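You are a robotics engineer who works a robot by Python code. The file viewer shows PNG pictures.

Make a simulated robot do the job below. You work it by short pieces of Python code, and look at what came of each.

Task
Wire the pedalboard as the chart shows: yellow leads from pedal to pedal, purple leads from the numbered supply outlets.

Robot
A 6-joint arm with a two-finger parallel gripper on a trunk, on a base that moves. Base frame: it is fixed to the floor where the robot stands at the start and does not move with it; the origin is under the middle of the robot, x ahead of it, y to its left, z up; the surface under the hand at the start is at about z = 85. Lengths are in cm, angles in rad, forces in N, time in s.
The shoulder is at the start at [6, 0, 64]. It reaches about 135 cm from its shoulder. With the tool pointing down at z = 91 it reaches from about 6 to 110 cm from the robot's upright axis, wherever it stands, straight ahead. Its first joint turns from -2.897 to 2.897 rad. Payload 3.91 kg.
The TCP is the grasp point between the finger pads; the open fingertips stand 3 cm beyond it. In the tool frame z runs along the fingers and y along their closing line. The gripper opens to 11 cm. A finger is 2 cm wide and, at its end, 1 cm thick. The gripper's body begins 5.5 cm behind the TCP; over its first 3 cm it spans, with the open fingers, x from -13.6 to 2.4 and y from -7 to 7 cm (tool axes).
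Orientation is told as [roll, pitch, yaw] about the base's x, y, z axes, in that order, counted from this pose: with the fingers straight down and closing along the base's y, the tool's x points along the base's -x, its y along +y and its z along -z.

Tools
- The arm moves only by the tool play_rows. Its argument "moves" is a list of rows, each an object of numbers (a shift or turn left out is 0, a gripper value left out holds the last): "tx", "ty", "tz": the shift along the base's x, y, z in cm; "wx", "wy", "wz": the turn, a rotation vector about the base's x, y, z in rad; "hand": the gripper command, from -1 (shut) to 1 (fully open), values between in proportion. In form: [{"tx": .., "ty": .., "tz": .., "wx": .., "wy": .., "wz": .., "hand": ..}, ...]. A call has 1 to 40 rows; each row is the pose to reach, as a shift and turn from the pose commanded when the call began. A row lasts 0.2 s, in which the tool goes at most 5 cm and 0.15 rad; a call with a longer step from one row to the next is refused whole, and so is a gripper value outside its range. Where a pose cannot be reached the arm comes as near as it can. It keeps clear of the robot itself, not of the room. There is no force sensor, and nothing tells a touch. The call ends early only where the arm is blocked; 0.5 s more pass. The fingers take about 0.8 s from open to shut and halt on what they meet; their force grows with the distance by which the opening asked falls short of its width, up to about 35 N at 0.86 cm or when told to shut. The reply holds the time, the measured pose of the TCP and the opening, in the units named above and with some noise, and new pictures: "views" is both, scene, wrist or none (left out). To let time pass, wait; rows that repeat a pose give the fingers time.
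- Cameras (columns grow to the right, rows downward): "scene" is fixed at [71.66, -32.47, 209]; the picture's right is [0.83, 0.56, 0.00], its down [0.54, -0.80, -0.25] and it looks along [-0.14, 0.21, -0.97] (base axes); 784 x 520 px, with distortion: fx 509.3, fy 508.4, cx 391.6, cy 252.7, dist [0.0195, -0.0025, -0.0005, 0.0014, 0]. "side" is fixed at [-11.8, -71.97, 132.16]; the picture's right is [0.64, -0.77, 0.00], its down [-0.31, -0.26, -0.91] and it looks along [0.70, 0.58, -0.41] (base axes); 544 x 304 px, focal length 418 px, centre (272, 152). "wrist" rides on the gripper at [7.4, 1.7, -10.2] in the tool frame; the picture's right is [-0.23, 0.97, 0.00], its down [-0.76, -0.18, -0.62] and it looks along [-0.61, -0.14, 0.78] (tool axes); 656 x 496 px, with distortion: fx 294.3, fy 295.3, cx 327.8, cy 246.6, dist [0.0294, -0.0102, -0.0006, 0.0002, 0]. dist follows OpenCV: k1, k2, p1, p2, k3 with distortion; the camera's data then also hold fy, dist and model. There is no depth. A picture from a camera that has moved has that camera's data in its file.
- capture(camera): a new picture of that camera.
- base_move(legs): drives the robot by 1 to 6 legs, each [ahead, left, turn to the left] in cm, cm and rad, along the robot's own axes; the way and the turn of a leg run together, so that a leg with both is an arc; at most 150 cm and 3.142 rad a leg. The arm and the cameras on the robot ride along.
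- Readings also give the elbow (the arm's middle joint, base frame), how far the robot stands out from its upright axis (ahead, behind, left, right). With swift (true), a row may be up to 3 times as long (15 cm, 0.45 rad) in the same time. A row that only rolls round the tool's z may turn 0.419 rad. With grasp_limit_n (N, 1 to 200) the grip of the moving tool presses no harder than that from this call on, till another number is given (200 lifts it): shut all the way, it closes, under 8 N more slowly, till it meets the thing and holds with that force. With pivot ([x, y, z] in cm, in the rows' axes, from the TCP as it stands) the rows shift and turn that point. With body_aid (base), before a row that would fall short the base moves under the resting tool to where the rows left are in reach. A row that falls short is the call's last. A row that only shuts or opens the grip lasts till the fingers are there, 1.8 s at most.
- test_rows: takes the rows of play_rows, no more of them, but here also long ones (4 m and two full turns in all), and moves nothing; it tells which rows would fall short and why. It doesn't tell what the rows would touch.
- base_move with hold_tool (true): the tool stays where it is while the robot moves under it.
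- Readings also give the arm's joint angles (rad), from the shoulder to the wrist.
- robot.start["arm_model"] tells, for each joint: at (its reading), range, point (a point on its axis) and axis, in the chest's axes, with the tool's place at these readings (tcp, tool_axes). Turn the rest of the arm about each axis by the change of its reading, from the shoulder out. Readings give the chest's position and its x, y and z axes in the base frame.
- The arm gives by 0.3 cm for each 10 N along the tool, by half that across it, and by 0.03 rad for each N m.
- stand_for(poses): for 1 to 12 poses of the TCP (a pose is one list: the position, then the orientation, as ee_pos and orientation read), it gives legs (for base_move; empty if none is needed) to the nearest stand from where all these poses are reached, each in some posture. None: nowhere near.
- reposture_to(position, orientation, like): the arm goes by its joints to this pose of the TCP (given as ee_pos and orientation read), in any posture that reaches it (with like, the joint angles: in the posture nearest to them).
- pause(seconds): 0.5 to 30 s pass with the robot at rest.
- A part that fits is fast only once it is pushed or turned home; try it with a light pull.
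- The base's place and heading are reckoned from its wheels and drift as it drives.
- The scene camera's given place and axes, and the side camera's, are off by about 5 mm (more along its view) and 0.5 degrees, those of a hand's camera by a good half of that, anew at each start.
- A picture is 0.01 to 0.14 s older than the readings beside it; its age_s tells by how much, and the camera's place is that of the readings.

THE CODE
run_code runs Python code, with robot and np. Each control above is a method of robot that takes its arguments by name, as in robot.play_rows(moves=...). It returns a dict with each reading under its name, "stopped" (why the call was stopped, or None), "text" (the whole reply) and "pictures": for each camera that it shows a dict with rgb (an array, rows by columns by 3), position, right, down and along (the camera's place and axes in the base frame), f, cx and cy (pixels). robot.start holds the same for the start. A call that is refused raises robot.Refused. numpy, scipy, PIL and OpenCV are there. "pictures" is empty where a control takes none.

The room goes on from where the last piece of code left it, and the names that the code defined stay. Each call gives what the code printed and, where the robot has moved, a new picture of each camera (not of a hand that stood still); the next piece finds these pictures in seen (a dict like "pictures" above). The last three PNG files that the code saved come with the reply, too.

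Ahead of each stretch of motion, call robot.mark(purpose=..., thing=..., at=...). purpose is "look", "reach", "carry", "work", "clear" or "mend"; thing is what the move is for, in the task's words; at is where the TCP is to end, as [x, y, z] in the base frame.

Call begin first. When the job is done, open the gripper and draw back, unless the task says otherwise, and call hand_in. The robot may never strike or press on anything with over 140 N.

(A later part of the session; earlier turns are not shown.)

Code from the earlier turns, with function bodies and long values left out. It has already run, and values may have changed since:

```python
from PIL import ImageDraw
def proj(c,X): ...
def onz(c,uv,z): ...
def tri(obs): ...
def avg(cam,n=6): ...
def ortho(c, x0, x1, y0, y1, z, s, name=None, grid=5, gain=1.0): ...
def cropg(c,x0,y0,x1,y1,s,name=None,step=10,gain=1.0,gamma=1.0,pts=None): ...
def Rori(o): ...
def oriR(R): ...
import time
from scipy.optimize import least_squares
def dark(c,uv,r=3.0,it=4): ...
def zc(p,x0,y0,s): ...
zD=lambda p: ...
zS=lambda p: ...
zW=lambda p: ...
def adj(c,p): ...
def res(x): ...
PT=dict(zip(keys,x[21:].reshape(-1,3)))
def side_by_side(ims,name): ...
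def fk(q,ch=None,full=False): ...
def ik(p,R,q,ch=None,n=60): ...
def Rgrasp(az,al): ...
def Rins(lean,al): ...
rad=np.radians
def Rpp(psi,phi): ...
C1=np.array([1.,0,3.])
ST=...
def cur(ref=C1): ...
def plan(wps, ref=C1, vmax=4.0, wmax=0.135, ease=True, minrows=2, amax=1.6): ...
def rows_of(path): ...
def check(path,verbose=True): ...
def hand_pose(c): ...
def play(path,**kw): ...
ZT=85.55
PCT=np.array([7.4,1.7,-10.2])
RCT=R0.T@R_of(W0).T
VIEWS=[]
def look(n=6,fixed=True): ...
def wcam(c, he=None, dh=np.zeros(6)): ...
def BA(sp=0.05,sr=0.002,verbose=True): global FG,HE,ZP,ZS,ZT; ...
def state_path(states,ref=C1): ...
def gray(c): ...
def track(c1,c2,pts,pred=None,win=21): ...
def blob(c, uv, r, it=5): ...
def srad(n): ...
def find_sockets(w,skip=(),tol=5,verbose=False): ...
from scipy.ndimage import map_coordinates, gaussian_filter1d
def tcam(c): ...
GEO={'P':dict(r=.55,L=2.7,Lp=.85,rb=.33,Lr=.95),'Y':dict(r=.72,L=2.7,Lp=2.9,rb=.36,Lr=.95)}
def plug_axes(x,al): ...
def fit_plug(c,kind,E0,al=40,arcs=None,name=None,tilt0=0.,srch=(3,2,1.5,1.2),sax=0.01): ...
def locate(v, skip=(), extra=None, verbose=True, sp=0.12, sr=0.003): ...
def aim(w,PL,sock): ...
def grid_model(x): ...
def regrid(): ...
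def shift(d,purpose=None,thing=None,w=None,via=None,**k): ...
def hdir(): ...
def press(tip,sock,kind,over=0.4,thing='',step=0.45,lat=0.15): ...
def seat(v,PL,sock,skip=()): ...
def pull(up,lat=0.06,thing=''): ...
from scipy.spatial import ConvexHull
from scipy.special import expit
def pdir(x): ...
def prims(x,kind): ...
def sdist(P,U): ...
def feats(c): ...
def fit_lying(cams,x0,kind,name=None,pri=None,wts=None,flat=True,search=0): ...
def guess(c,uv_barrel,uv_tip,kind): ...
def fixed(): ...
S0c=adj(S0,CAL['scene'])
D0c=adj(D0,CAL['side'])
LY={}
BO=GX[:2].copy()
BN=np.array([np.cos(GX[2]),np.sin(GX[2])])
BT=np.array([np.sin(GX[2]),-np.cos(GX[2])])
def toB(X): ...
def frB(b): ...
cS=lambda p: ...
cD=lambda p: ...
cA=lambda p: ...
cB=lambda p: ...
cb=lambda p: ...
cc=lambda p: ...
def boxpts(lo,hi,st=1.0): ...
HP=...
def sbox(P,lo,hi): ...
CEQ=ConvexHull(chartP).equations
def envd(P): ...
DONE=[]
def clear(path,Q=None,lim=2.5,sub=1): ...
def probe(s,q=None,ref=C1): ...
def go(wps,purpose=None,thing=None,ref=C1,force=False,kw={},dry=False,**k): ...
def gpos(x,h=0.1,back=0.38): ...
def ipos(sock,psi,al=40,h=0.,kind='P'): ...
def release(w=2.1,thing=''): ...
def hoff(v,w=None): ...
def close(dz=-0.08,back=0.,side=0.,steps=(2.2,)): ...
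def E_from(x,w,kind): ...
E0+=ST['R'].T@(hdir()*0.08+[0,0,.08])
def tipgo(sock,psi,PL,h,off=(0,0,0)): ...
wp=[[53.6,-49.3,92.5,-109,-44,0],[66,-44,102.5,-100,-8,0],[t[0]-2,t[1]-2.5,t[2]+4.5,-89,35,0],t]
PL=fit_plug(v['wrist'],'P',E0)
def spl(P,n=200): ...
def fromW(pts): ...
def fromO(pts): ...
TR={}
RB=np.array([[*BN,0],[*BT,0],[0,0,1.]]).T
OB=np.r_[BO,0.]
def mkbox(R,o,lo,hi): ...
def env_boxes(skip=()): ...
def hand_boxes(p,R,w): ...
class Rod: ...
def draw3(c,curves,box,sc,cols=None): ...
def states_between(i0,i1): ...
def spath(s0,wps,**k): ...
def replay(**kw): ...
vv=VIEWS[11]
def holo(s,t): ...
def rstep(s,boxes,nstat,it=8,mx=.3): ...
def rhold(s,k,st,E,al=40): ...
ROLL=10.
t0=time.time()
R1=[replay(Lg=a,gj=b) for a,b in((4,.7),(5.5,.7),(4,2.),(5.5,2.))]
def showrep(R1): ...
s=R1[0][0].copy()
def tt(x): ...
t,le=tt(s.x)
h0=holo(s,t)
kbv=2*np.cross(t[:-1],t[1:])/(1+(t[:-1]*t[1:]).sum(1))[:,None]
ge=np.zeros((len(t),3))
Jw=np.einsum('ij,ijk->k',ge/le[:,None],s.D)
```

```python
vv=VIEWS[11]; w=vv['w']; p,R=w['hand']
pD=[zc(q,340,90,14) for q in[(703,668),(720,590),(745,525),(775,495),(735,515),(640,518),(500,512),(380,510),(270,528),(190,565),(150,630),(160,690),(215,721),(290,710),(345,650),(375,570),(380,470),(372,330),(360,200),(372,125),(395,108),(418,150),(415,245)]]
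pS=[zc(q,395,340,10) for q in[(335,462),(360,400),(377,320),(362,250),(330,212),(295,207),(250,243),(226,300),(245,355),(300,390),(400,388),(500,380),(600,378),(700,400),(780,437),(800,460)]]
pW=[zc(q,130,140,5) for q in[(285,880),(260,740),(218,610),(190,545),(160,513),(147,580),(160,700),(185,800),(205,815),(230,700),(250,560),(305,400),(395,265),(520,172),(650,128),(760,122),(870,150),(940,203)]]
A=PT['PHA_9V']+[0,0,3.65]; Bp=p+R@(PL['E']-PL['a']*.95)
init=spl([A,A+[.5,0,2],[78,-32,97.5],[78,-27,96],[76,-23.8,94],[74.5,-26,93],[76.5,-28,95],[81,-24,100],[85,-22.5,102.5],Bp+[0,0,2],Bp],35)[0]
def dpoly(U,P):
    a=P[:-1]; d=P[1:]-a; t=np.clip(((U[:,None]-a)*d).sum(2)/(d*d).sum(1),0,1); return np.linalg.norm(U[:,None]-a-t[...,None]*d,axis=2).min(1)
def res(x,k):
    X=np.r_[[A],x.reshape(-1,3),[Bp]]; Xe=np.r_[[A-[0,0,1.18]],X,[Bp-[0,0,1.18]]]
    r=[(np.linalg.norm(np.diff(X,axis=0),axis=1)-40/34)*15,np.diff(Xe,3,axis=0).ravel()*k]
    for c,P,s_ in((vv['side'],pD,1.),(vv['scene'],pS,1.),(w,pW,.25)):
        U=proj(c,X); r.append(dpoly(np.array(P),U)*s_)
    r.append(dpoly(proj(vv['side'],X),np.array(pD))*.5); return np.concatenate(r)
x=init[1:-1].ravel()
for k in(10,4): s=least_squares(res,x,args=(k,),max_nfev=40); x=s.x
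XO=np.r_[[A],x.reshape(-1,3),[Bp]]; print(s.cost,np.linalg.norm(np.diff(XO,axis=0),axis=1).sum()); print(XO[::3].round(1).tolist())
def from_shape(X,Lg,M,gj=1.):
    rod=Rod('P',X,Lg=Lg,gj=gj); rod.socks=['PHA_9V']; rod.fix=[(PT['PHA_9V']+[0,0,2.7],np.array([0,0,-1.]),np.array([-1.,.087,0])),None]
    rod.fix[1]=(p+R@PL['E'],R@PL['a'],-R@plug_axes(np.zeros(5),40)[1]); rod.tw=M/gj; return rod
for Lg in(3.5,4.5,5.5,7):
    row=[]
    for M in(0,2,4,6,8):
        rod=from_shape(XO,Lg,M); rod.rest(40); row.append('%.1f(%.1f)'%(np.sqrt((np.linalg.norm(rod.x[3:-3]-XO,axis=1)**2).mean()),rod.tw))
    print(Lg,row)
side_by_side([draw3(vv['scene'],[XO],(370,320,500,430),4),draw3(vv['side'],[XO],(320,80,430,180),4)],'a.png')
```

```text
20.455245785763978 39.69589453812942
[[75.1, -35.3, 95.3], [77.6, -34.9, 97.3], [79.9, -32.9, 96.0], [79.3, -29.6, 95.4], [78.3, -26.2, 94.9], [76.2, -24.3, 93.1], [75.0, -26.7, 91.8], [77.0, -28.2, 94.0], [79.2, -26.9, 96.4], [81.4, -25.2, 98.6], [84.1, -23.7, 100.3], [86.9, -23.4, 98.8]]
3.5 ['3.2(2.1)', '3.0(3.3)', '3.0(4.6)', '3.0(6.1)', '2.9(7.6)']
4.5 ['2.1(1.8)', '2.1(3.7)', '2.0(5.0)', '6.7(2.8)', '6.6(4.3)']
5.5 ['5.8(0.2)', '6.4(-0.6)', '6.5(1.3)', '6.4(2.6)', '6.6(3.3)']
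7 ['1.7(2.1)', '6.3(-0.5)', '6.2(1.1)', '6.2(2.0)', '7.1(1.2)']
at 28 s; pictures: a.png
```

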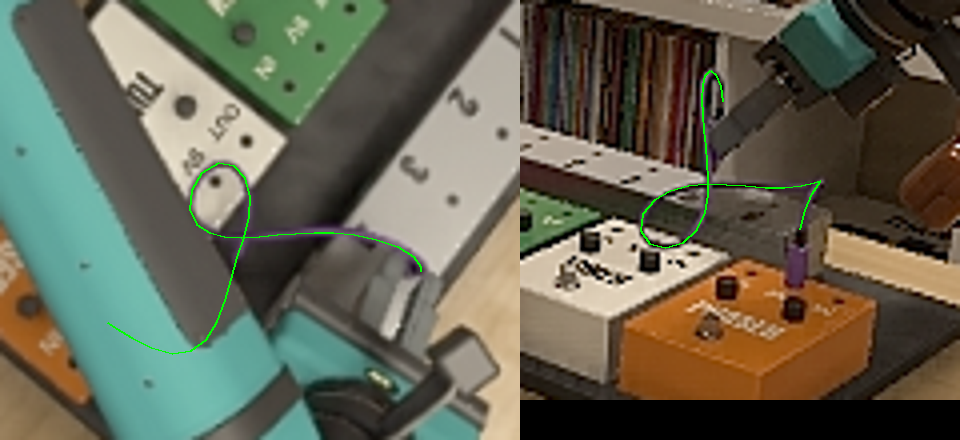

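```python
best=[]
for gj in(2,6,30):
  for Lg in(4,5,6.5,9):
    row=[]
    for M in(0,3,6):
        rod=from_shape(XO,Lg,M,gj); rod.rest(40); e=np.sqrt((np.linalg.norm(rod.x[3:-3]-XO,axis=1)**2).mean()); row.append('%.1f(%.1f)'%(e,rod.tw*gj)); best.append((e,gj,Lg,M,rod))
    print(gj,Lg,row)
best.sort(key=lambda b:b[0])
side_by_side([draw3(vv['scene'],[b[4].x for b in best[:3]],(370,320,500,430),4),draw3(vv['side'],[b[4].x for b in best[:3]],(320,80,430,180),4)],'a.png')
t,le=tt(XO); print((np.linalg.norm(np.diff(t,axis=0),axis=1)/1.17).round(2))
```

```text
2 4 ['2.5(3.0)', '2.4(4.8)', '2.4(6.1)']
2 5 ['1.6(3.6)', '6.0(2.5)', '6.6(0.9)']
2 6.5 ['5.5(-0.1)', '6.3(-1.0)', '6.3(0.4)']
2 9 ['7.0(-2.7)', '8.5(-2.9)', '9.9(-1.6)']
6 4 ['2.4(4.6)', '2.4(5.1)', '2.4(6.0)']
6 5 ['6.0(0.9)', '1.2(7.8)', '6.0(2.4)']
6 6.5 ['5.5(-0.2)', '5.9(-1.0)', '6.1(-1.6)']
6 9 ['6.6(-2.3)', '6.8(-2.6)', '7.1(-2.8)']
30 4 ['2.4(5.1)', '2.4(5.4)', '2.4(6.3)']
30 5 ['1.3(6.2)', '6.0(1.9)', '6.0(2.1)']
30 6.5 ['5.6(-0.5)', '5.6(-0.3)', '5.6(-0.3)']
30 9 ['6.5(-2.2)', '6.5(-2.2)', '6.6(-2.3)']
[0.39 0.39 0.37 0.37 0.36 0.33 0.24 0.11 0.02 0.07 0.1  0.18 0.27 0.36 0.46 0.53 0.54 0.51 0.44 0.33 0.23 0.14 0.07 0.02 0.01 0.02 0.05 0.1  0.2  0.32 0.41
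 0.41 0.32]
at 28 s; pictures: a.png
```

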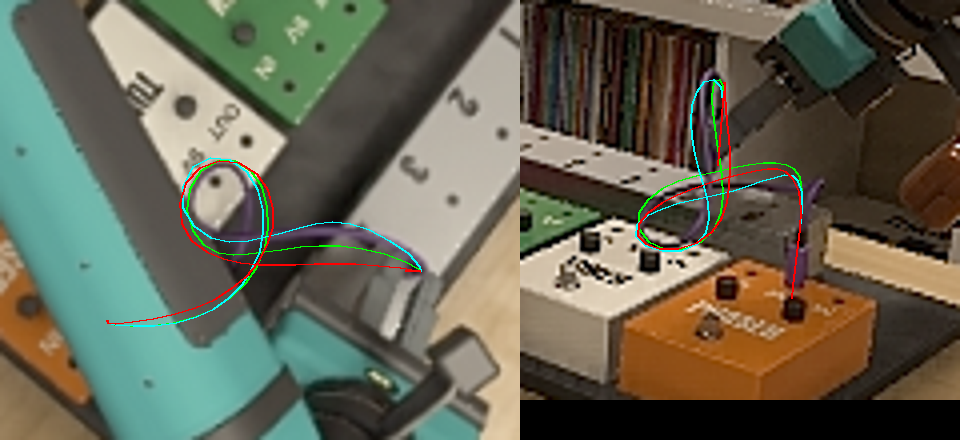

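```python
BG=ortho(S0c,40,108,-58,42,ZP,8,grid=0)
def top(curves,name=None,box=(60,100,-48,14),s=10,cols=None,z=None,c=None,pts=None):
    x0,x1,y0,y1=box; im=ortho(c or S0c,x0,x1,y0,y1,z or ZP,s,grid=0,gain=.8); dr=ImageDraw.Draw(im)
    cols=cols or [(0,255,0),(0,255,255),(255,0,0),(255,255,255),(255,0,255),(60,60,255),(255,160,0)]
    for i,X in enumerate(curves):
        U=np.c_[(y1-X[:,1])*s,(x1-X[:,0])*s]
        for j in range(len(U)-1): dr.line([tuple(U[j]),tuple(U[j+1])],fill=cols[i%len(cols)],width=int(np.clip((X[j,2]-86)/2.5,1,8)))
        for j in range(3,len(U)-3,5): dr.text(tuple(U[j]+4),'%.0f'%(X[j,2]-ZP),fill=cols[i%len(cols)])
    if name: im.save(name)
    return im
c0=cur(); outs=[]
for e,gj,Lg,M,rod0 in best[:3]:
    a=rod0.copy(); a.follow([c0,ipos('S4',-88)],1); a.rest()
    b=rod0.copy(); t2=ipos('S4',50); b.follow(spath(c0,[[88,-24,101,-55,22,0],[88.5,-24.5,103,0,12,0],[87.5,-24,99,42,32,0],t2]),1); b.rest()
    c=rod0.copy(); c.follow(spath(c0,[[91,-27,105,-55,22,0],[94,-31,108,0,12,0],[91,-28,100,42,32,0],t2]),1); c.rest()
    outs.append(top([a.x,b.x,c.x],box=(62,100,-46,-4),s=13))
side_by_side(outs,'a.png')
```

```text
at 28 s; pictures: a.png
```

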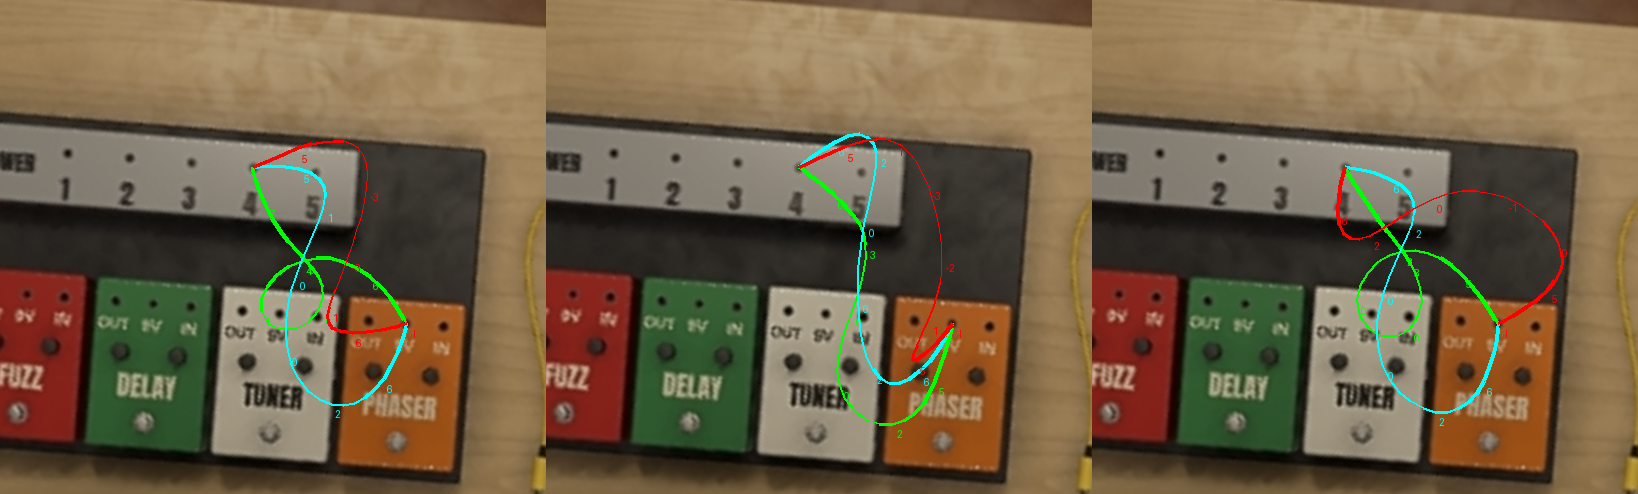

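```python
def fit_plug(c,kind,E0,al=40,arcs=None,name=None,tilt0=0.,srch=(3,2,1.5,1.2),sax=0.15,sr_=0.004,syt=.015):
    g=GEO[kind]; tc=tcam(c); img=(c['rgb'].astype(float)/255)**0.7*255
    arcs=arcs or {'rear':[(-180,180)],'base':[(60,250)],'front':[(160,220)]}
    def pts(x,dr=0.):
        a,e1,e2=plug_axes(x,al); out=[];lab=[]
        for k,(s,r) in {'rear':(0.03,g['r']+x[6]),'base':(0,g['rb']+x[5]),'front':(g['L']-.03,g['r']+x[6])}.items():
            for a0,a1 in arcs.get(k,[]):
                th=rad(np.arange(a0,a1+.1,6 if k!='front' else 3.))
                out.append(x[:3]+s*a+(r+dr)*(np.cos(th)[:,None]*e1+np.sin(th)[:,None]*e2)); lab+=[k]*len(th)
        return proj(tc,np.concatenate(out)),np.array(lab)
    x=np.r_[E0,rad(tilt0),0.,0.,0.]; a0=plug_axes(np.zeros(5),al)[0]
    for sr in srch:
        uv,lab=pts(x); n=pts(x,.02)[0]-uv; n/=np.linalg.norm(n,axis=1,keepdims=True)
        ts=np.arange(-sr-1,sr+1.01,.1); Q=uv[:,None]+ts[None,:,None]*n[:,None]
        pr=np.stack([map_coordinates(img[...,k],[Q[...,1],Q[...,0]],order=3) for k in range(3)],-1)
        gr=np.linalg.norm(gaussian_filter1d(pr,3,axis=1,order=1),axis=2)*10; gr[:,np.abs(ts)>sr]=0
        j=gr.argmax(1); mag=gr.max(1); ok=(np.abs(ts[j])<sr-.11)&(mag>5); ed=uv+ts[j][:,None]*n; wt=ok*np.clip(mag/25,0,1)
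        def res(x):
            e=wt*((pts(x)[0]-ed)*n).sum(1)/.3; e=np.sign(e)*np.sqrt(np.log1p(e*e))
            return np.r_[e,(x[1]-.02)/.04,(x[:3]-E0)@a0/sax,x[4]/syt,x[5]/.02,x[6]/sr_]
        x=least_squares(res,x,x_scale=.02).x
    a,e1,e2=plug_axes(x,al); e=((pts(x)[0]-ed)*n).sum(1)
    tip=x[:3]+a*(g['L']+g['Lp'])
    print('E',x[:3],'axial %.2f tilt %.1f ytilt %.1f'%((x[:3]-E0)@a0,*np.degrees(x[3:5])),'dr',x[5:],'tip',tip,{str(k):(int((ok&(lab==k)).sum()),round(float(np.median(np.abs(e[ok&(lab==k)]))),2)) for k in set(lab) if (ok&(lab==k)).any()})
    x0,y0,sc=299,162,8; im=cropg(c,x0,y0,352,222,sc,gamma=.6,step=10); dr=ImageDraw.Draw(im)
    for p_ in pts(x)[0]: u,v_=(p_-[x0,y0]+.5)*sc; dr.ellipse([u-1,v_-1,u+1,v_+1],fill=(0,255,0))
    for p_ in ed[ok]: u,v_=(p_-[x0,y0]+.5)*sc; dr.point([u,v_],fill=(255,0,0))
    if name: im.save(name)
    return dict(E=x[:3],a=a,tip=tip,tilt=np.degrees(x[3]),kind=kind,al=al,im=im)
for i in(3,4,6): fit_plug(VIEWS[i]['wrist'],'P',np.array([1.233,0,1.901]))
PLa=fit_plug(VIEWS[10]['wrist'],'P',E0); PL=fit_plug(VIEWS[11]['wrist'],'P',E0)
tip,a=aim(vv['w'],PL,'S4')
p,R=vv['w']['hand']
cropg(vv['side'],355,100,385,130,24,'a.png',gamma=.6,step=5,pts=proj(vv['side'],[p+R@(PL['E']+PL['a']*s) for s in(-.95,0,2.7,3.5)]+[p+R@[-1,s,3] for s in(-1.6,-.6)]))
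```

```text
E [1.293 0.015 1.958] axial 0.01 tilt 0.4 ytilt -0.2 dr [ 0.012 -0.   ] tip [-0.978  0.001  4.622] {'front': (19, 0.11), 'rear': (52, 0.2), 'base': (32, 0.11)}
E [1.327 0.027 1.892] axial -0.07 tilt 0.1 ytilt -0.3 dr [-0.     0.001] tip [-0.929  0.011  4.568] {'front': (21, 0.09), 'rear': (42, 0.19), 'base': (32, 0.11)}
E [1.339 0.029 1.873] axial -0.09 tilt 1.1 ytilt -0.3 dr [-0.003  0.002] tip [-0.96   0.013  4.512] {'front': (18, 0.11), 'rear': (40, 0.25), 'base': (32, 0.09)}
E [1.136 0.035 2.203] axial 0.32 tilt 1.5 ytilt -1.5 dr [ 0.    -0.004] tip [-1.18  -0.058  4.825] {'front': (21, 0.09), 'rear': (54, 0.19), 'base': (23, 0.19)}
E [1.169 0.03  2.2  ] axial 0.30 tilt 2.5 ytilt -1.0 dr [ 0.01  -0.005] tip [-1.195 -0.031  4.781] {'front': (20, 0.15), 'rear': (55, 0.19), 'base': (32, 0.1)}
tip-socket [ 0.029 -0.102  1.284] axis [-0.015 -0.024 -1.   ] hand-cmd at tip [-0.418  0.065  0.081]
at 28 s; pictures: a.png
```

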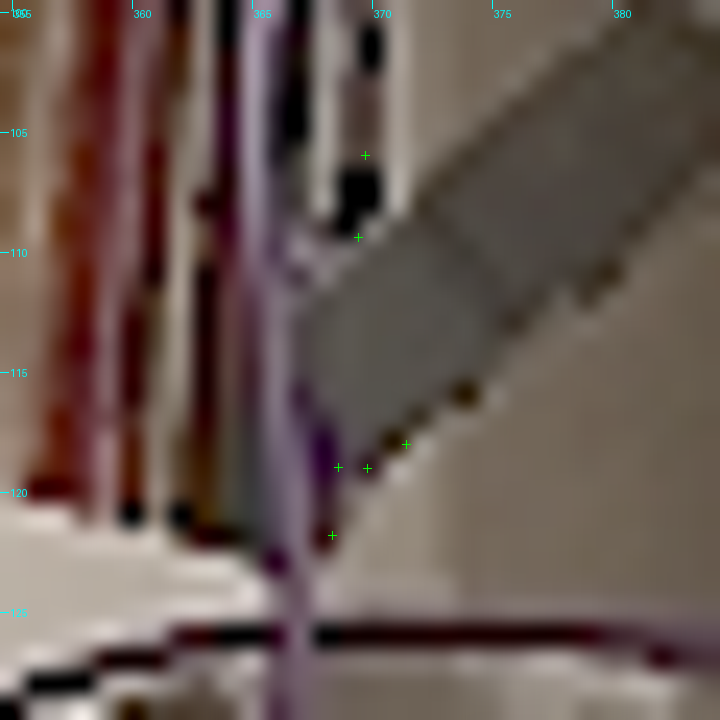

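```python
def press(w,PL,sock,over=0.4,thing='',step=0.5,lat=0.15,pitch=True,stop=None):
    p,R=w['hand']; tip=p+R@PL['tip']; a=R@PL['a']; kind=PL['kind']; ref=PL['tip']
    c=cur(ref); e=PT[sock]-tip; H=-e[2]; dphi=-np.degrees(a@hdir())*(-1) if pitch else 0.
    # a@hdir>0: the tip leans toward the hand, so tilt the hand more
    dphi=float(np.clip(dphi,-4,4)); L=H+GEO[kind]['Lp'] if stop is None else H-stop
    first=max(H-.45,0.05) if stop is None else L; ds=[]
    n1=int(np.ceil(first/.8)); ds=list(first*np.arange(1,n1+1)/n1)
    if stop is None:
        n2=int(np.ceil((L-first)/step)); ds+=list(first+(L-first)*np.arange(1,n2+1)/n2)
    S=[]
    for i,d_ in enumerate(ds):
        k=min(1,(i+1)/max(1,n1-0)); s=c.copy(); s[:2]+=e[:2]*k; s[4]+=dphi*k; s[2]-=d_; S.append(s)
    if stop is None: s=S[-1].copy(); s[2]-=over; s[:3]-=hdir()*over*lat; S.append(s)
    path=state_path(S,ref); print('dphi %.1f'%dphi,clear(path[-2:],lim=1.5))
    robot.mark(purpose='work' if stop is None else 'carry',thing=thing,at=[float(t) for t in path[-1][0]]); return play(path)
# check the sign of the pitch correction
print(Rpp(-88,ST['phi'])@PL['a']@hdir(),Rpp(-88,ST['phi']+1)@PL['a']@hdir())
```

```text
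0.021511520673668568 0.004062522535987952
at 28 s; pictures: none, as the robot has not moved
```

```python
r=press(vv['w'],PL,'S4',thing='purple lead into outlet 4')
v=look(8); PL2=fit_plug(v['wrist'],'P',PL['E']); seat(v,PL,'S4',DONE)
side_by_side([cropg(v['wrist'],130,100,410,340,3,gamma=.7,step=20),PL2['im']],'a.png')
```

```text
dphi 1.4 {'finger-supply': (0.2, 1)}
t 29.3 ee-cmd [-0.182  0.255  0.374] dR [ 0.006 -0.001  0.001] grip 1.09 q [0.452 0.564 1.11  0.67  1.812 1.129]
view 12 camTCP-cmd [-0.212  0.054  0.541] dR [0.008 0.001 0.001]
E [1.153 0.021 2.254] axial 0.05 tilt 4.4 ytilt -0.1 dr [ 0.009 -0.001] tip [-1.298  0.012  4.752] {'front': (15, 0.12), 'rear': (54, 0.2), 'base': (32, 0.09)}
n 6 front face - socket [0.003 0.002 0.065] axis [-0.018  0.007 -1.   ] hand-cmd [-0.427  0.009  0.546]
at 29 s; pictures: scene, wrist, side, a.png
```

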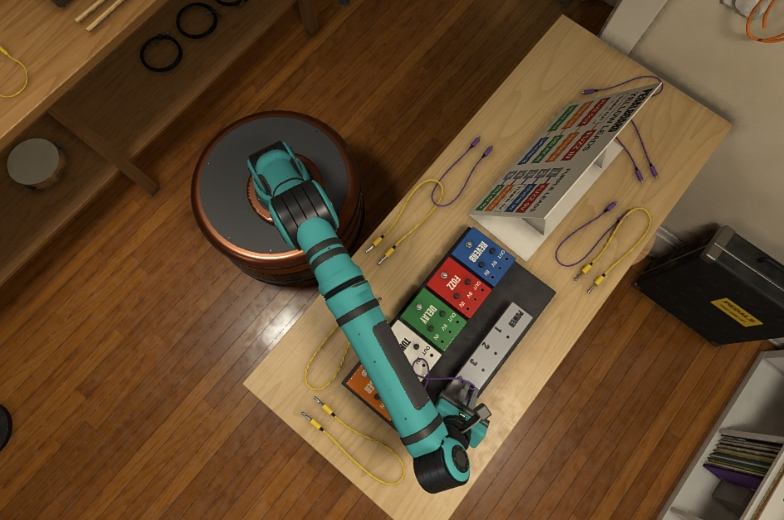

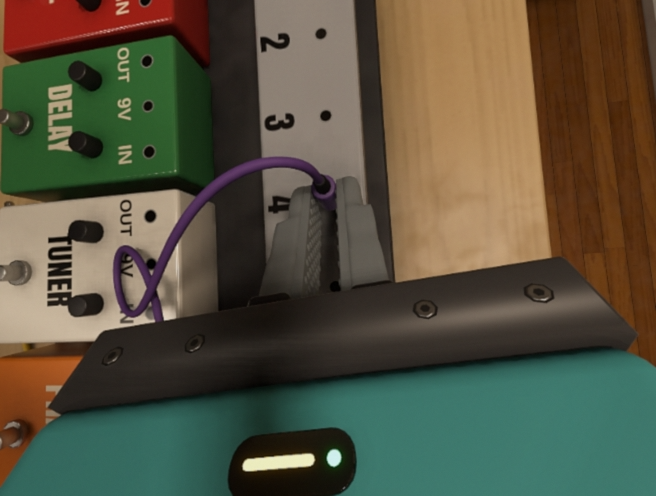

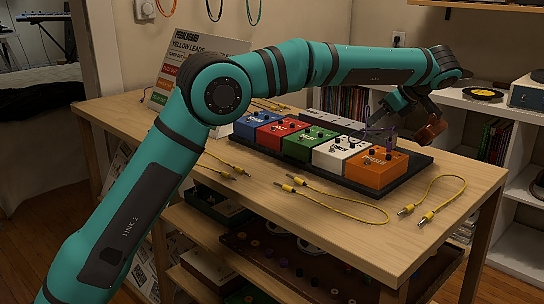

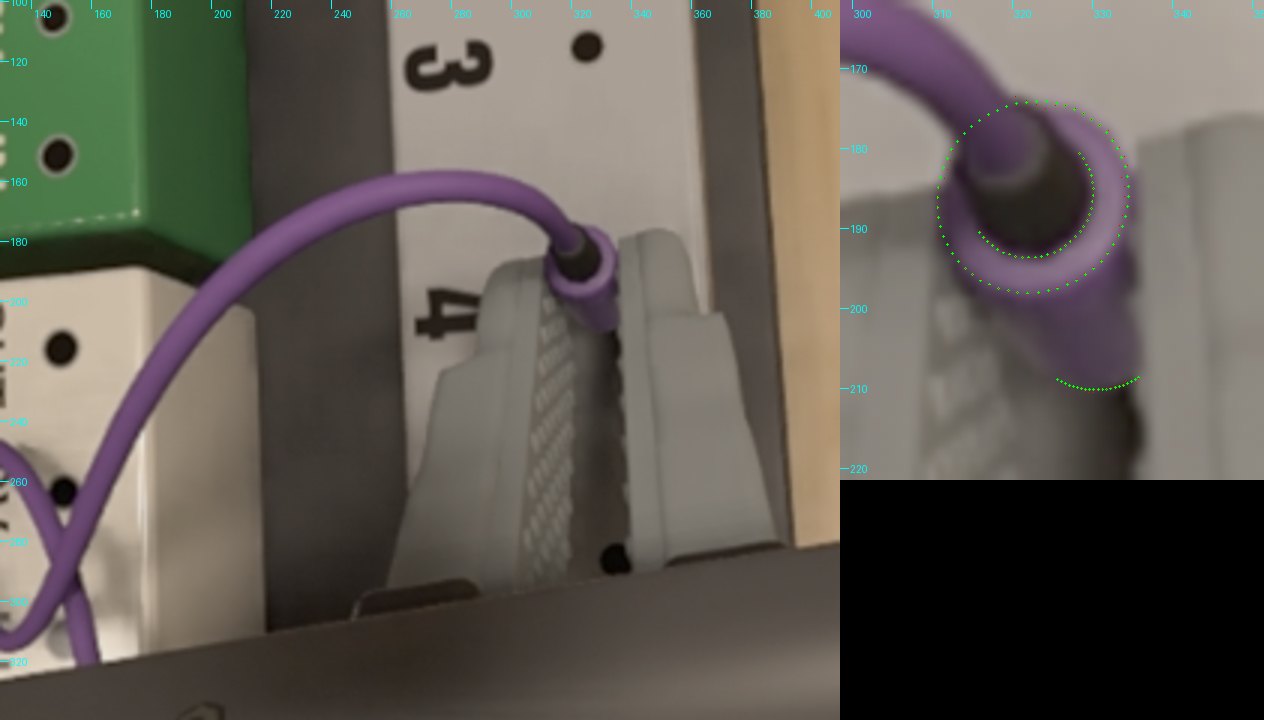

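```python
r=pull(0.465+0.14,thing='purple lead in outlet 4, light pull')
v=look(8,False); seat(v,PL,'S4',DONE)
side_by_side([cropg(S0c,395,155,475,235,8,gamma=.8),cropg(D0c,160,130,220,165,14,gamma=.7)],'a.png')
```

```text
t 30.0 ee-cmd [-0.164  0.335 -0.211] dR [ 0.001  0.004 -0.001] grip 1.09 q [0.45  0.564 1.108 0.663 1.812 1.133]
view 13 camTCP-cmd [-0.245  0.095 -0.217] dR [-0.     0.006  0.004]
n 6 front face - socket [ 0.015 -0.002  0.068] axis [-0.023  0.    -1.   ] hand-cmd [-0.417  0.065 -0.056]
at 30 s; pictures: scene, wrist, side, a.png
```

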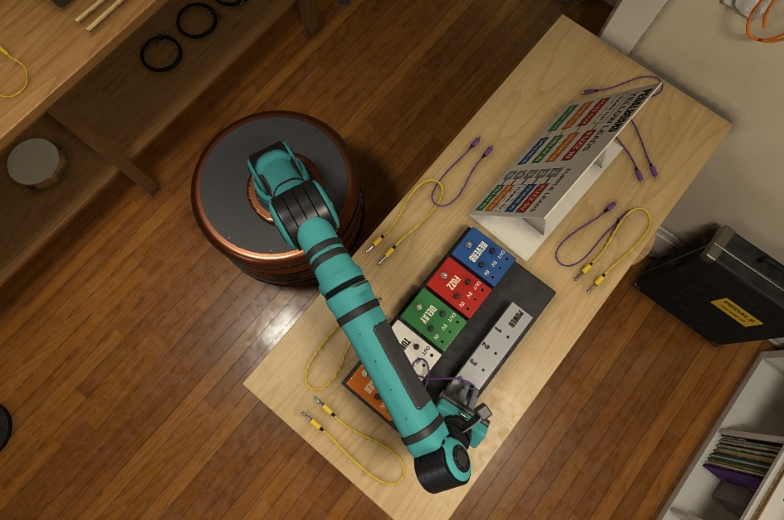

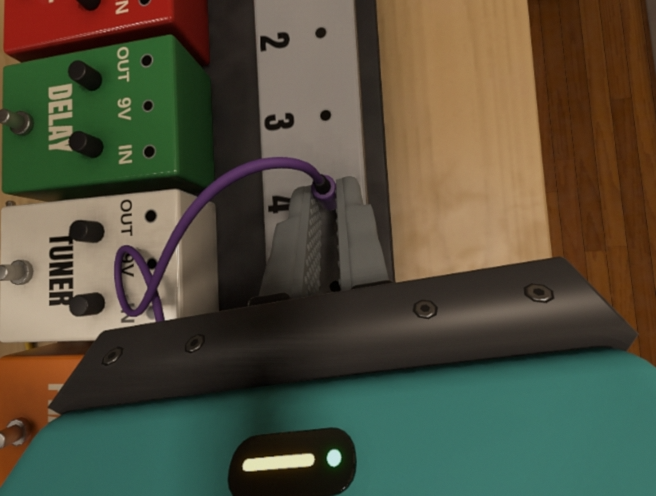

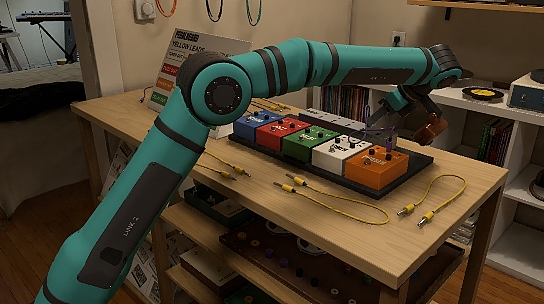

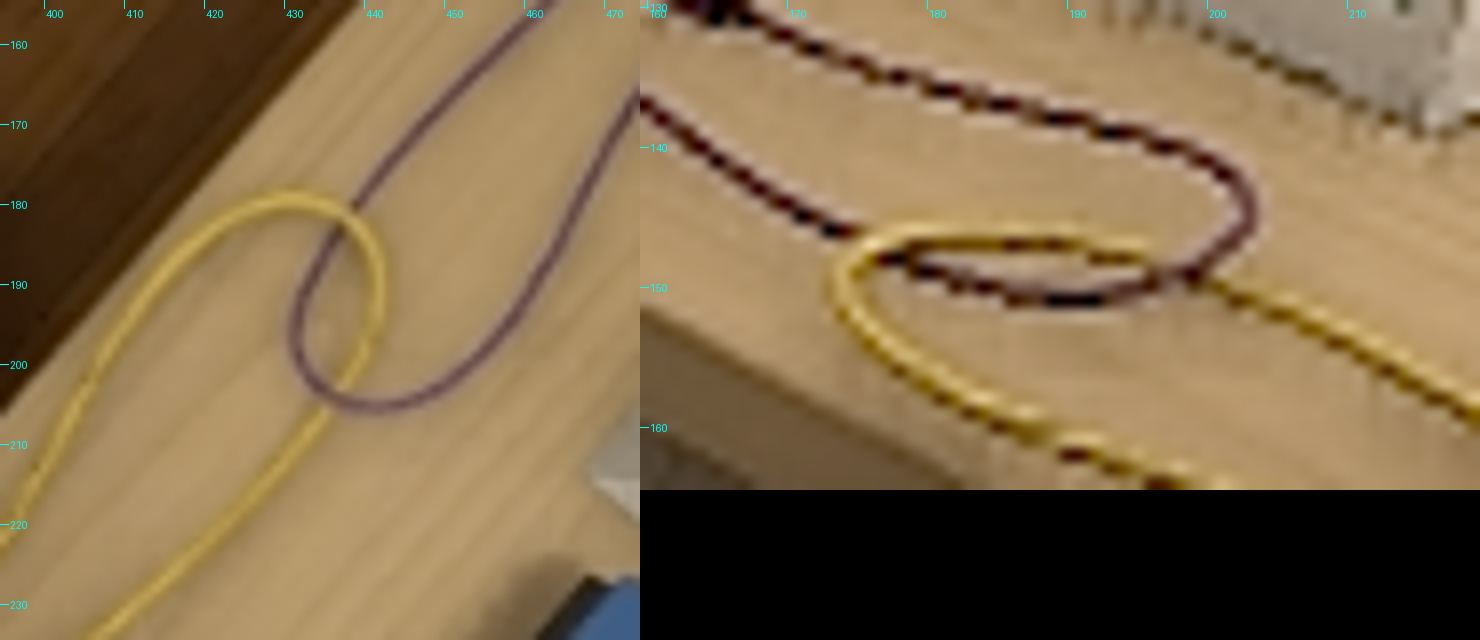

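```python
GEO['Y'].update(r=.63,rb=.37,L=2.7,Lp=2.95)
def clear(path,Q=None,lim=2.5,sub=1):
    best={}
    for i,(p,R,v) in enumerate(path):
        w=max(v[5],1.1)/2+.05; fg=np.r_[boxpts((-1,w,.6),(1,w+1.05,3),.5),boxpts((-1,w,-5.5),(1,w+1.7,.6),.6)]
        parts={k:(p+P@R.T,0) for k,P in HP.items()}; parts['finger']=(p+np.r_[fg,fg*[1,-1,1]]@R.T,0)
        parts['flange']=(p+np.array([[0,0,-15.]])@R.T,4.5); parts['wrist']=(p+np.array([[0,0,-20.5]])@R.T,6.7)
        if Q is not None:
            J=fk(Q[i],full=True)[2]; parts['fore']=(np.linspace(J[3],J[4],25),5.3); parts['upper']=(np.linspace(J[1],J[2],15),8.)
        for k,(P,r) in parts.items():
            for e,d in envd(P).items():
                m=d.min()-r
                if m<best.get((k,e),(lim,0))[0]: best[(k,e)]=(m,i)
    return {k[0]+'-'+k[1]:(round(float(m),1),i) for k,(m,i) in best.items()}
def g0(x_,y_,az_,kind): return np.r_[x_,y_,ZT+GEO[kind]['r'],az_,0]
LY['Y4a']=fit_lying([S0c,D0c],g0(100.2,16.5,-98,'Y'),'Y','a.png'); LY['Y4b']=fit_lying([S0c,D0c],g0(96.3,17.2,-98,'Y'),'Y','b.png')
C2=np.array([-1.,0,3.]); xa=LY['Y4a']
for ph in(25,29):
  for ps in(-98,-85):
    probe(np.r_[xa[:2]+pdir(xa)[:2]*.5,ZT+.15,ps,ph,2.8],[0,.5,1.1,.5,1.5,1.5],ref=C2)
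for pos in((97.8,-25),(97,-35)):
    probe(np.r_[pos,ZT+.15,-94,-50,2.8],[0,.5,1.1,-.8,1.5,1.5])
for pos in((96,-12),(97,-8)):
    probe(np.r_[pos,ZT+.15,92,-50,2.8],[0,.5,1.1,.8,1.5,-1.5])
```

```text
plug [ 100.139   16.628   85.778 -101.245   -0.081]
plug [  96.106   17.417   85.77  -102.124    1.192]
[100.   16.1  85.4 -98.   25.    2.8] q [-0.08  0.62  1.08  0.44  1.36  1.71] marg 0.64 err 0.0 {'copper-board': (2.2, 0), 'finger-table': (0.2, 0), 'fore-chart': (-0.5, 0)}
[100.   16.1  85.4 -85.   25.    2.8] q [-0.08  0.67  1.    0.44  1.49  1.52] marg 0.52 err 0.0 {'finger-table': (0.2, 0), 'fore-chart': (-0.5, 0)}
[100.   16.1  85.4 -98.   29.    2.8] q [-0.06  0.62  1.1   0.51  1.35  1.68] marg 0.66 err 0.0 {'copper-table': (1.5, 0), 'copper-board': (2.1, 0), 'finger-table': (0.2, 0), 'fore-chart': (0.5, 0)}
[100.   16.1  85.4 -85.   29.    2.8] q [-0.06  0.67  1.01  0.51  1.49  1.49] marg 0.52 err 0.0 {'copper-table': (1.5, 0), 'finger-table': (0.2, 0), 'fore-chart': (0.7, 0)}
[ 97.8 -25.   85.4 -94.  -50.    2.8] q [ 0.08  0.64  1.16 -0.89  1.42  1.74] marg 0.59 err 0.0 {'body-supply': (1.5, 0), 'cam-table': (2.3, 0), 'finger-table': (0.2, 0)}
[ 97.  -35.   85.4 -94.  -50.    2.8] q [ 0.19  0.65  1.14 -0.9   1.34  1.66] marg 0.66 err 0.0 {'body-supply': (1.5, 0), 'cam-table': (2.3, 0), 'finger-table': (0.2, 0)}
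[ 96.  -12.   85.4  92.  -50.    2.8] q [ 0.31  0.68  1.09  0.81  1.7  -1.95] marg 0.30 err 0.0 {'body-supply': (-0.3, 0), 'cam-table': (2.3, 0), 'finger-table': (0.2, 0), 'finger-board': (1.7, 0)}
[ 97.   -8.   85.4  92.  -50.    2.8] q [ 0.27  0.67  1.09  0.82  1.67 -1.92] marg 0.34 err 0.0 {'body-supply': (0.3, 0), 'cam-table': (2.3, 0), 'finger-table': (0.2, 0), 'finger-board': (2.4, 0)}
at 30 s; pictures: a.png, b.png
```

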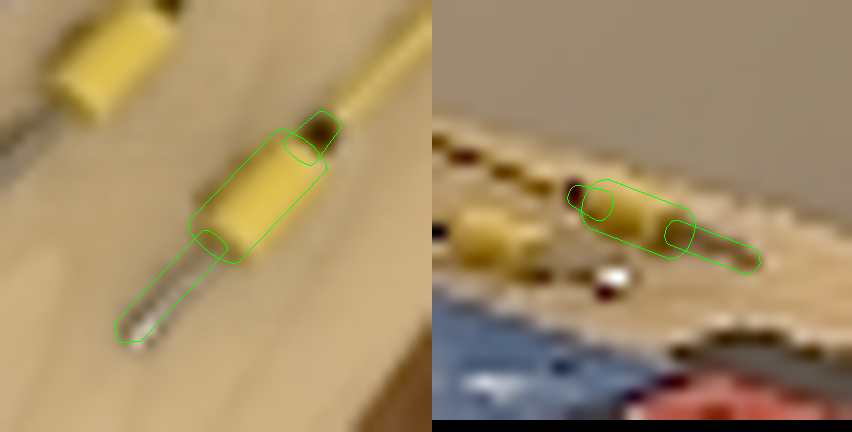

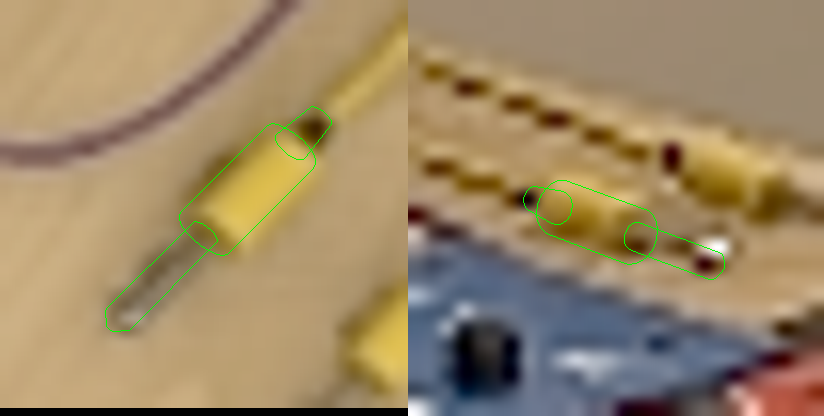

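```python
DONE.append('S4')
release(thing='purple lead in outlet 4')
xa=np.r_[100.3,16.7,85.8,-99.5,0]
c=cur(C2); up=c.copy(); up[:3]+=hdir()*1.5+[1,0,4.5]
gp=xa[:3]+pdir(xa)*3.0; gp[2]=ZT+3.5; gp+=[.4,-.1,0]
r=go([up,[96,-10,99,-93,33,2.4],[100,8,92.5,-97,30,2.6],[*gp,-98,30,2.6]],'reach','back yellow lead, far plug',ref=C2,vmax=3.8)
v=look(); w=wcam(v['wrist'])
xa=fit_lying([w],xa,'Y','a.png'); xb=fit_lying([w],LY['Y4b'],'Y')
print('C2',w['hand'][0]+w['hand'][1]@C2,cur(C2))
```

```text
t 30.5 ee-cmd [-0.224  0.155  0.039] dR [-0.001  0.005  0.002] grip 2.06 q [0.45  0.564 1.107 0.663 1.815 1.134]
rows 15 ikerr 0.00 margin [2.401 1.426 0.828 2.181 0.106 1.327] qend [-0.031  0.614  1.045  0.523  1.409  1.675]
{'finger-supply': (2.0, 0), 'finger-plugs': (-0.1, 0)}
t 34.8 ee-cmd [-0.257  0.227 -0.093] dR [-0.     0.001  0.002] grip 2.56 q [-0.033  0.595  1.068  0.522  1.403  1.67 ]
view 14 camTCP-cmd [-0.186  0.058 -0.087] dR [-0.002  0.004  0.003]
plug [100.632  16.758  85.986 -99.31   11.388]
plug [ 96.698  17.493  86.08  -98.346  12.825]
C2 [100.006  13.693  88.626] [100.205  13.641  88.715 -98.     30.      2.6  ]
at 35 s; pictures: scene, wrist, side, a.png
```

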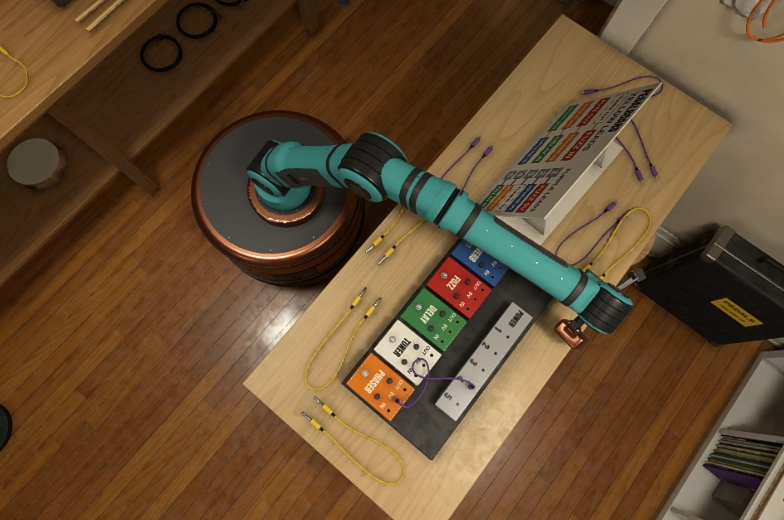

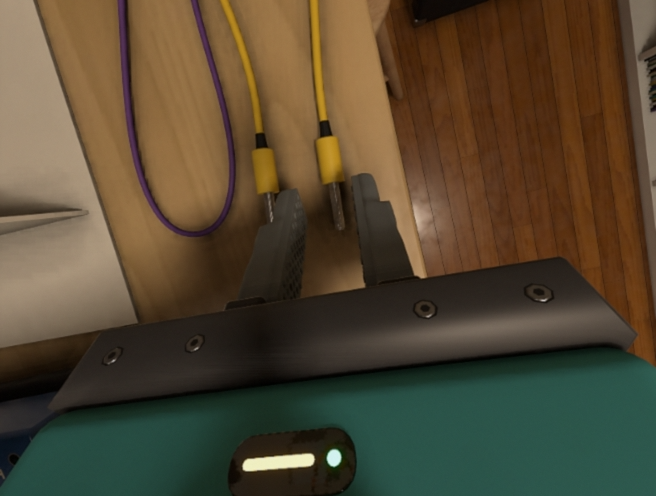

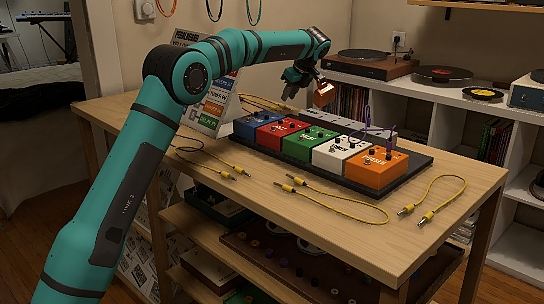

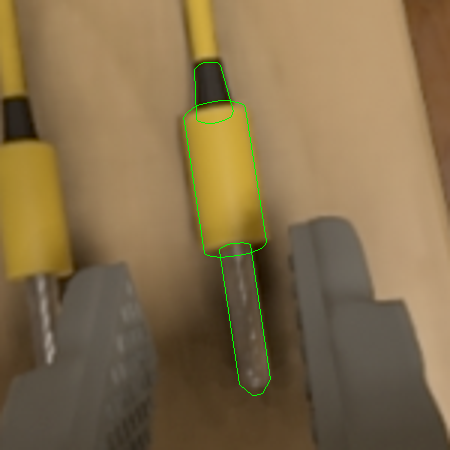

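```python
c=cur(C2); g=c.copy(); g[:3]+=[0.1,0.05,0]; g[2]=ZT+0.27; g[5]=2.2
r=go([g],'reach','back yellow lead, far plug',ref=C2,vmax=2.)
g[5]=0; r=play(state_path([g],C2))
if 0.4<r['grip_width']<0.9:
    r=go([[100,10,ZT+1.5,-97,30,0],[99.3,-10,ZT+1.8,-95,30,0],[98.3,-27,ZT+1.3,-94,30,0],[98.1,-30.5,ZT+0.3,-94,30,0]],'carry','back yellow lead, out from behind the chart',ref=C2,vmax=3.2)
v=look(); w=wcam(v['wrist'])
ortho(v['scene'],80,110,-50,50,86,14,'a.png');
```

```text
rows 4 ikerr 0.01 margin [2.831 1.441 1.019 2.334 0.606 1.332] qend [-0.031  0.618  1.097  0.528  1.361  1.647]
{'finger-table': (0.3, 3), 'copper-table': (1.3, 3), 'copper-board': (2.5, 2)}
t 36.1 ee-cmd [-0.237  0.207 -0.133] dR [-0.     0.003  0.003] grip 2.25 q [-0.033  0.599  1.121  0.529  1.356  1.644]
t 36.6 ee-cmd [-0.227  0.177 -0.093] dR [-0.001  0.004  0.001] grip 0.5 q [-0.033  0.599  1.119  0.527  1.358  1.644]
rows 16 ikerr 0.00 margin [2.438 1.263 0.746 2.334 0.268 1.367] qend [0.425 0.796 0.781 0.496 1.739 1.257]
{'copper-table': (1.4, 15), 'finger-table': (0.3, 15)}
t 40.5 ee-cmd [-0.356  0.202 -0.123] dR [ 0.003  0.002 -0.004] grip 0.5 q [0.426 0.766 0.827 0.497 1.721 1.251]
view 15 camTCP-cmd [-0.338  0.182 -0.005] dR [ 0.004  0.003 -0.003]
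at 40 s; pictures: scene, wrist, side, a.png
```

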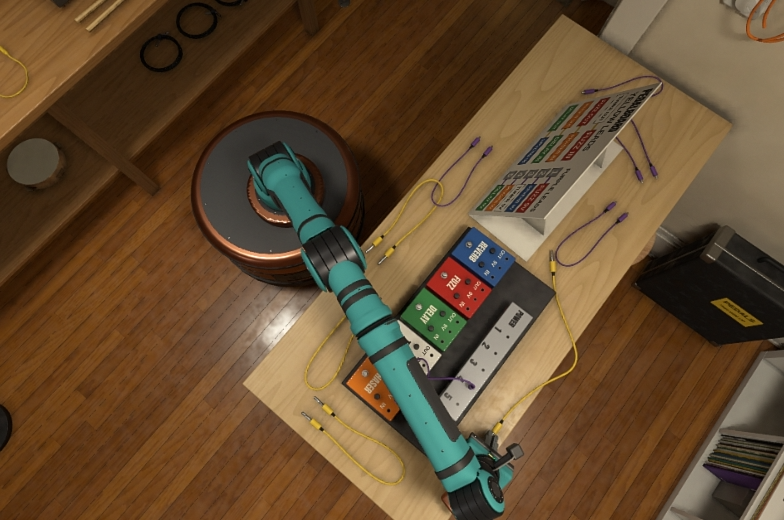

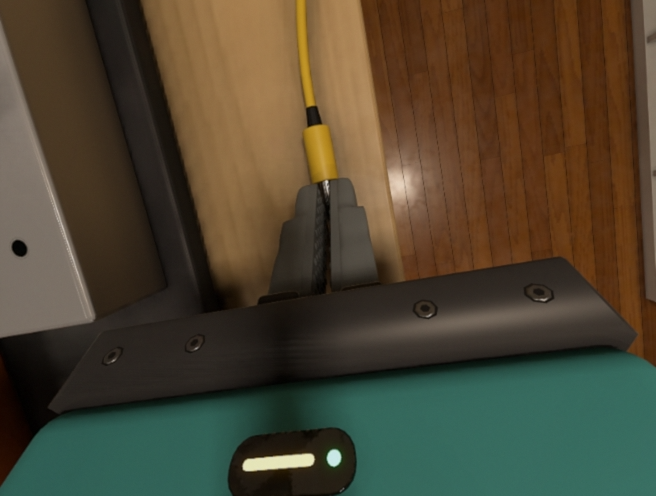

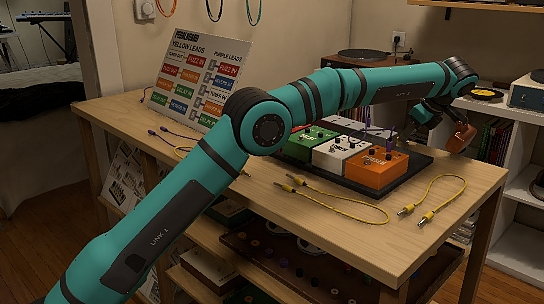

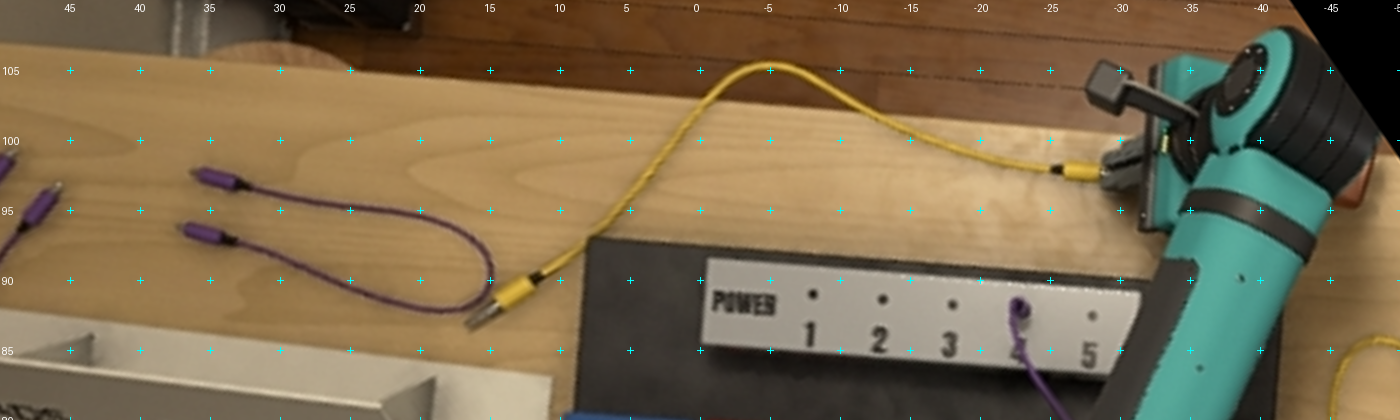

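```python
p,R=w['hand']; print('C2',p+R@C2)
xa=fit_lying([w,v['scene']],g0(97.9,-27.2,-94,'Y'),'Y','a.png')
off=hoff(v); off[2]=0.03
c=cur(C2); c[5]=2.8; robot.mark(purpose='reach',thing='back yellow lead, far plug, new grasp',at=[float(t) for t in ST['p']]); play(state_path([c],C2))
g=gpos(xa,0.16)-off; TIP=np.array([0,0,3.])
ge=g+Rpp(-94,-50)@(TIP-C1)
r=go([[98.1,-29,ZT+1.3,-94,-8,3.0],[*ge,-94,-50,3.0]],'reach','back yellow lead, far plug, new grasp',ref=TIP,wmax=.13)
v=look(); w=wcam(v['wrist']); print('corner',w['hand'][0]+w['hand'][1]@C1)
x2=fit_lying([w],xa,'Y','b.png')
```

```text
C2 [ 97.754 -30.305  85.512]
plug [ 98.028 -27.243  85.927 -92.52    9.687]
t 41.7 ee-cmd [-0.236  0.182 -0.213] dR [-0.002 -0.002  0.003] grip 2.77 q [0.426 0.764 0.829 0.494 1.719 1.243]
rows 13 ikerr 0.00 margin [2.447 1.272 0.752 1.975 0.284 1.289] qend [ 0.104  0.654  1.129 -0.888  1.409  1.713]
{'copper-table': (2.2, 0), 'finger-table': (0.1, 12), 'body-supply': (2.2, 10), 'cam-table': (2.3, 12)}
t 44.8 ee-cmd [-0.157  0.058  0.061] dR [-0.     0.003 -0.   ] grip 2.97 q [ 0.101  0.634  1.152 -0.888  1.408  1.719]
view 16 camTCP-cmd [-0.315  0.254  0.129] dR [ 0.001  0.006 -0.002]
corner [ 98.047 -26.803  85.474]
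plug [  98.544  -23.243   85.903 -100.846   -0.703]
at 45 s; pictures: scene, wrist, side, a.png, b.png
```

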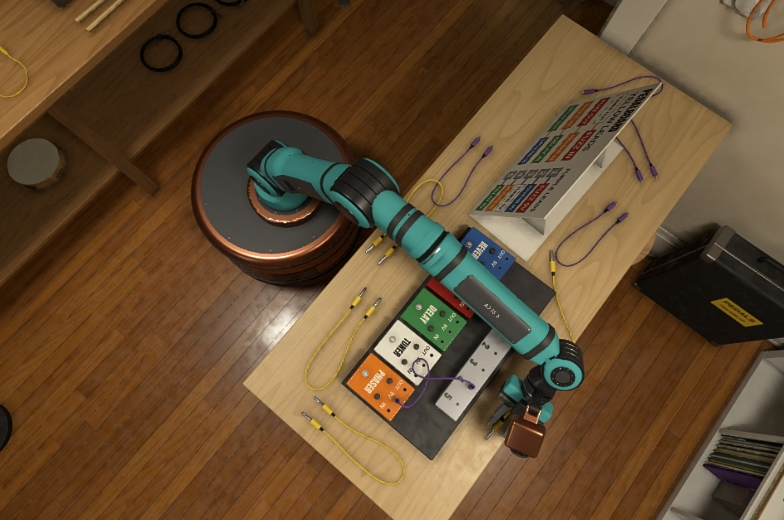

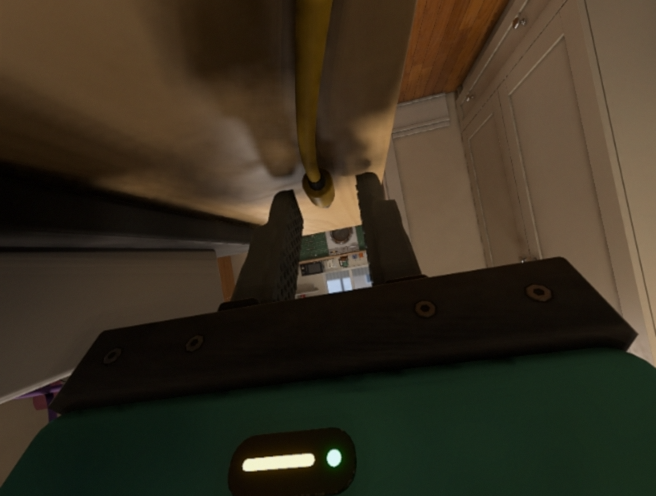

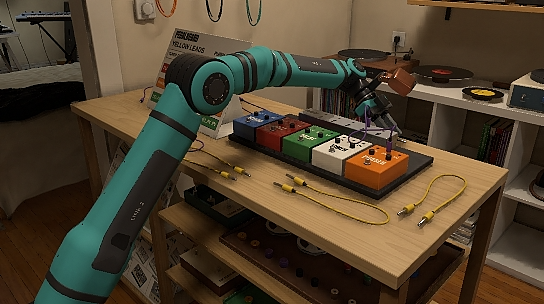

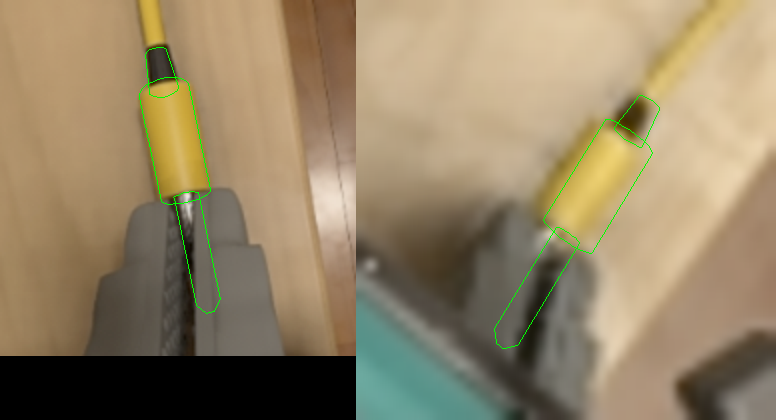

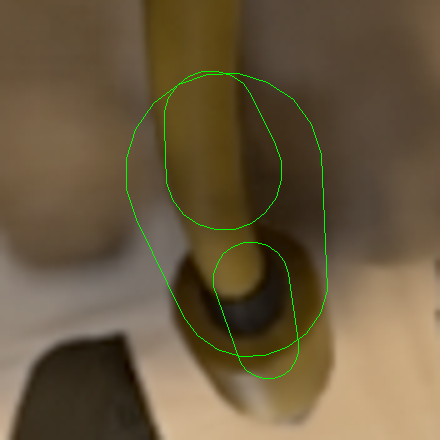

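```python
def outline(c,x,kind,hw=None,sc=None):
    pr=prims(x,kind); P=proj(c,np.concatenate([p for k,p in pr[:3]])); ce=(P.min(0)+P.max(0))/2; hw=hw or int(np.ptp(P,axis=0).max()/2*1.25+8)
    x0_,y0_=int(max(ce[0]-hw,0)),int(max(ce[1]-hw,0)); sc=sc or max(2,int(round(420/(2*hw))))
    im=cropg(c,x0_,y0_,min(x0_+2*hw,c['rgb'].shape[1]),min(y0_+2*hw,c['rgb'].shape[0]),sc,gamma=.65,step=10); dr=ImageDraw.Draw(im)
    for k,Pk in pr[:3]:
        Q=proj(c,Pk); Q=(Q[ConvexHull(Q).vertices]-[x0_,y0_]+.5)*sc; dr.line([tuple(q) for q in np.r_[Q,Q[:1]]],fill=(0,255,0))
    return im
xb=np.r_[97.88,-27.2,85.85,-94,0]
side_by_side([outline(VIEWS[15]['scene'],xb,'Y'),outline(v['scene'],xb,'Y'),outline(w,xb,'Y',hw=35)],'a.png')
```

```text
at 45 s; pictures: a.png
```

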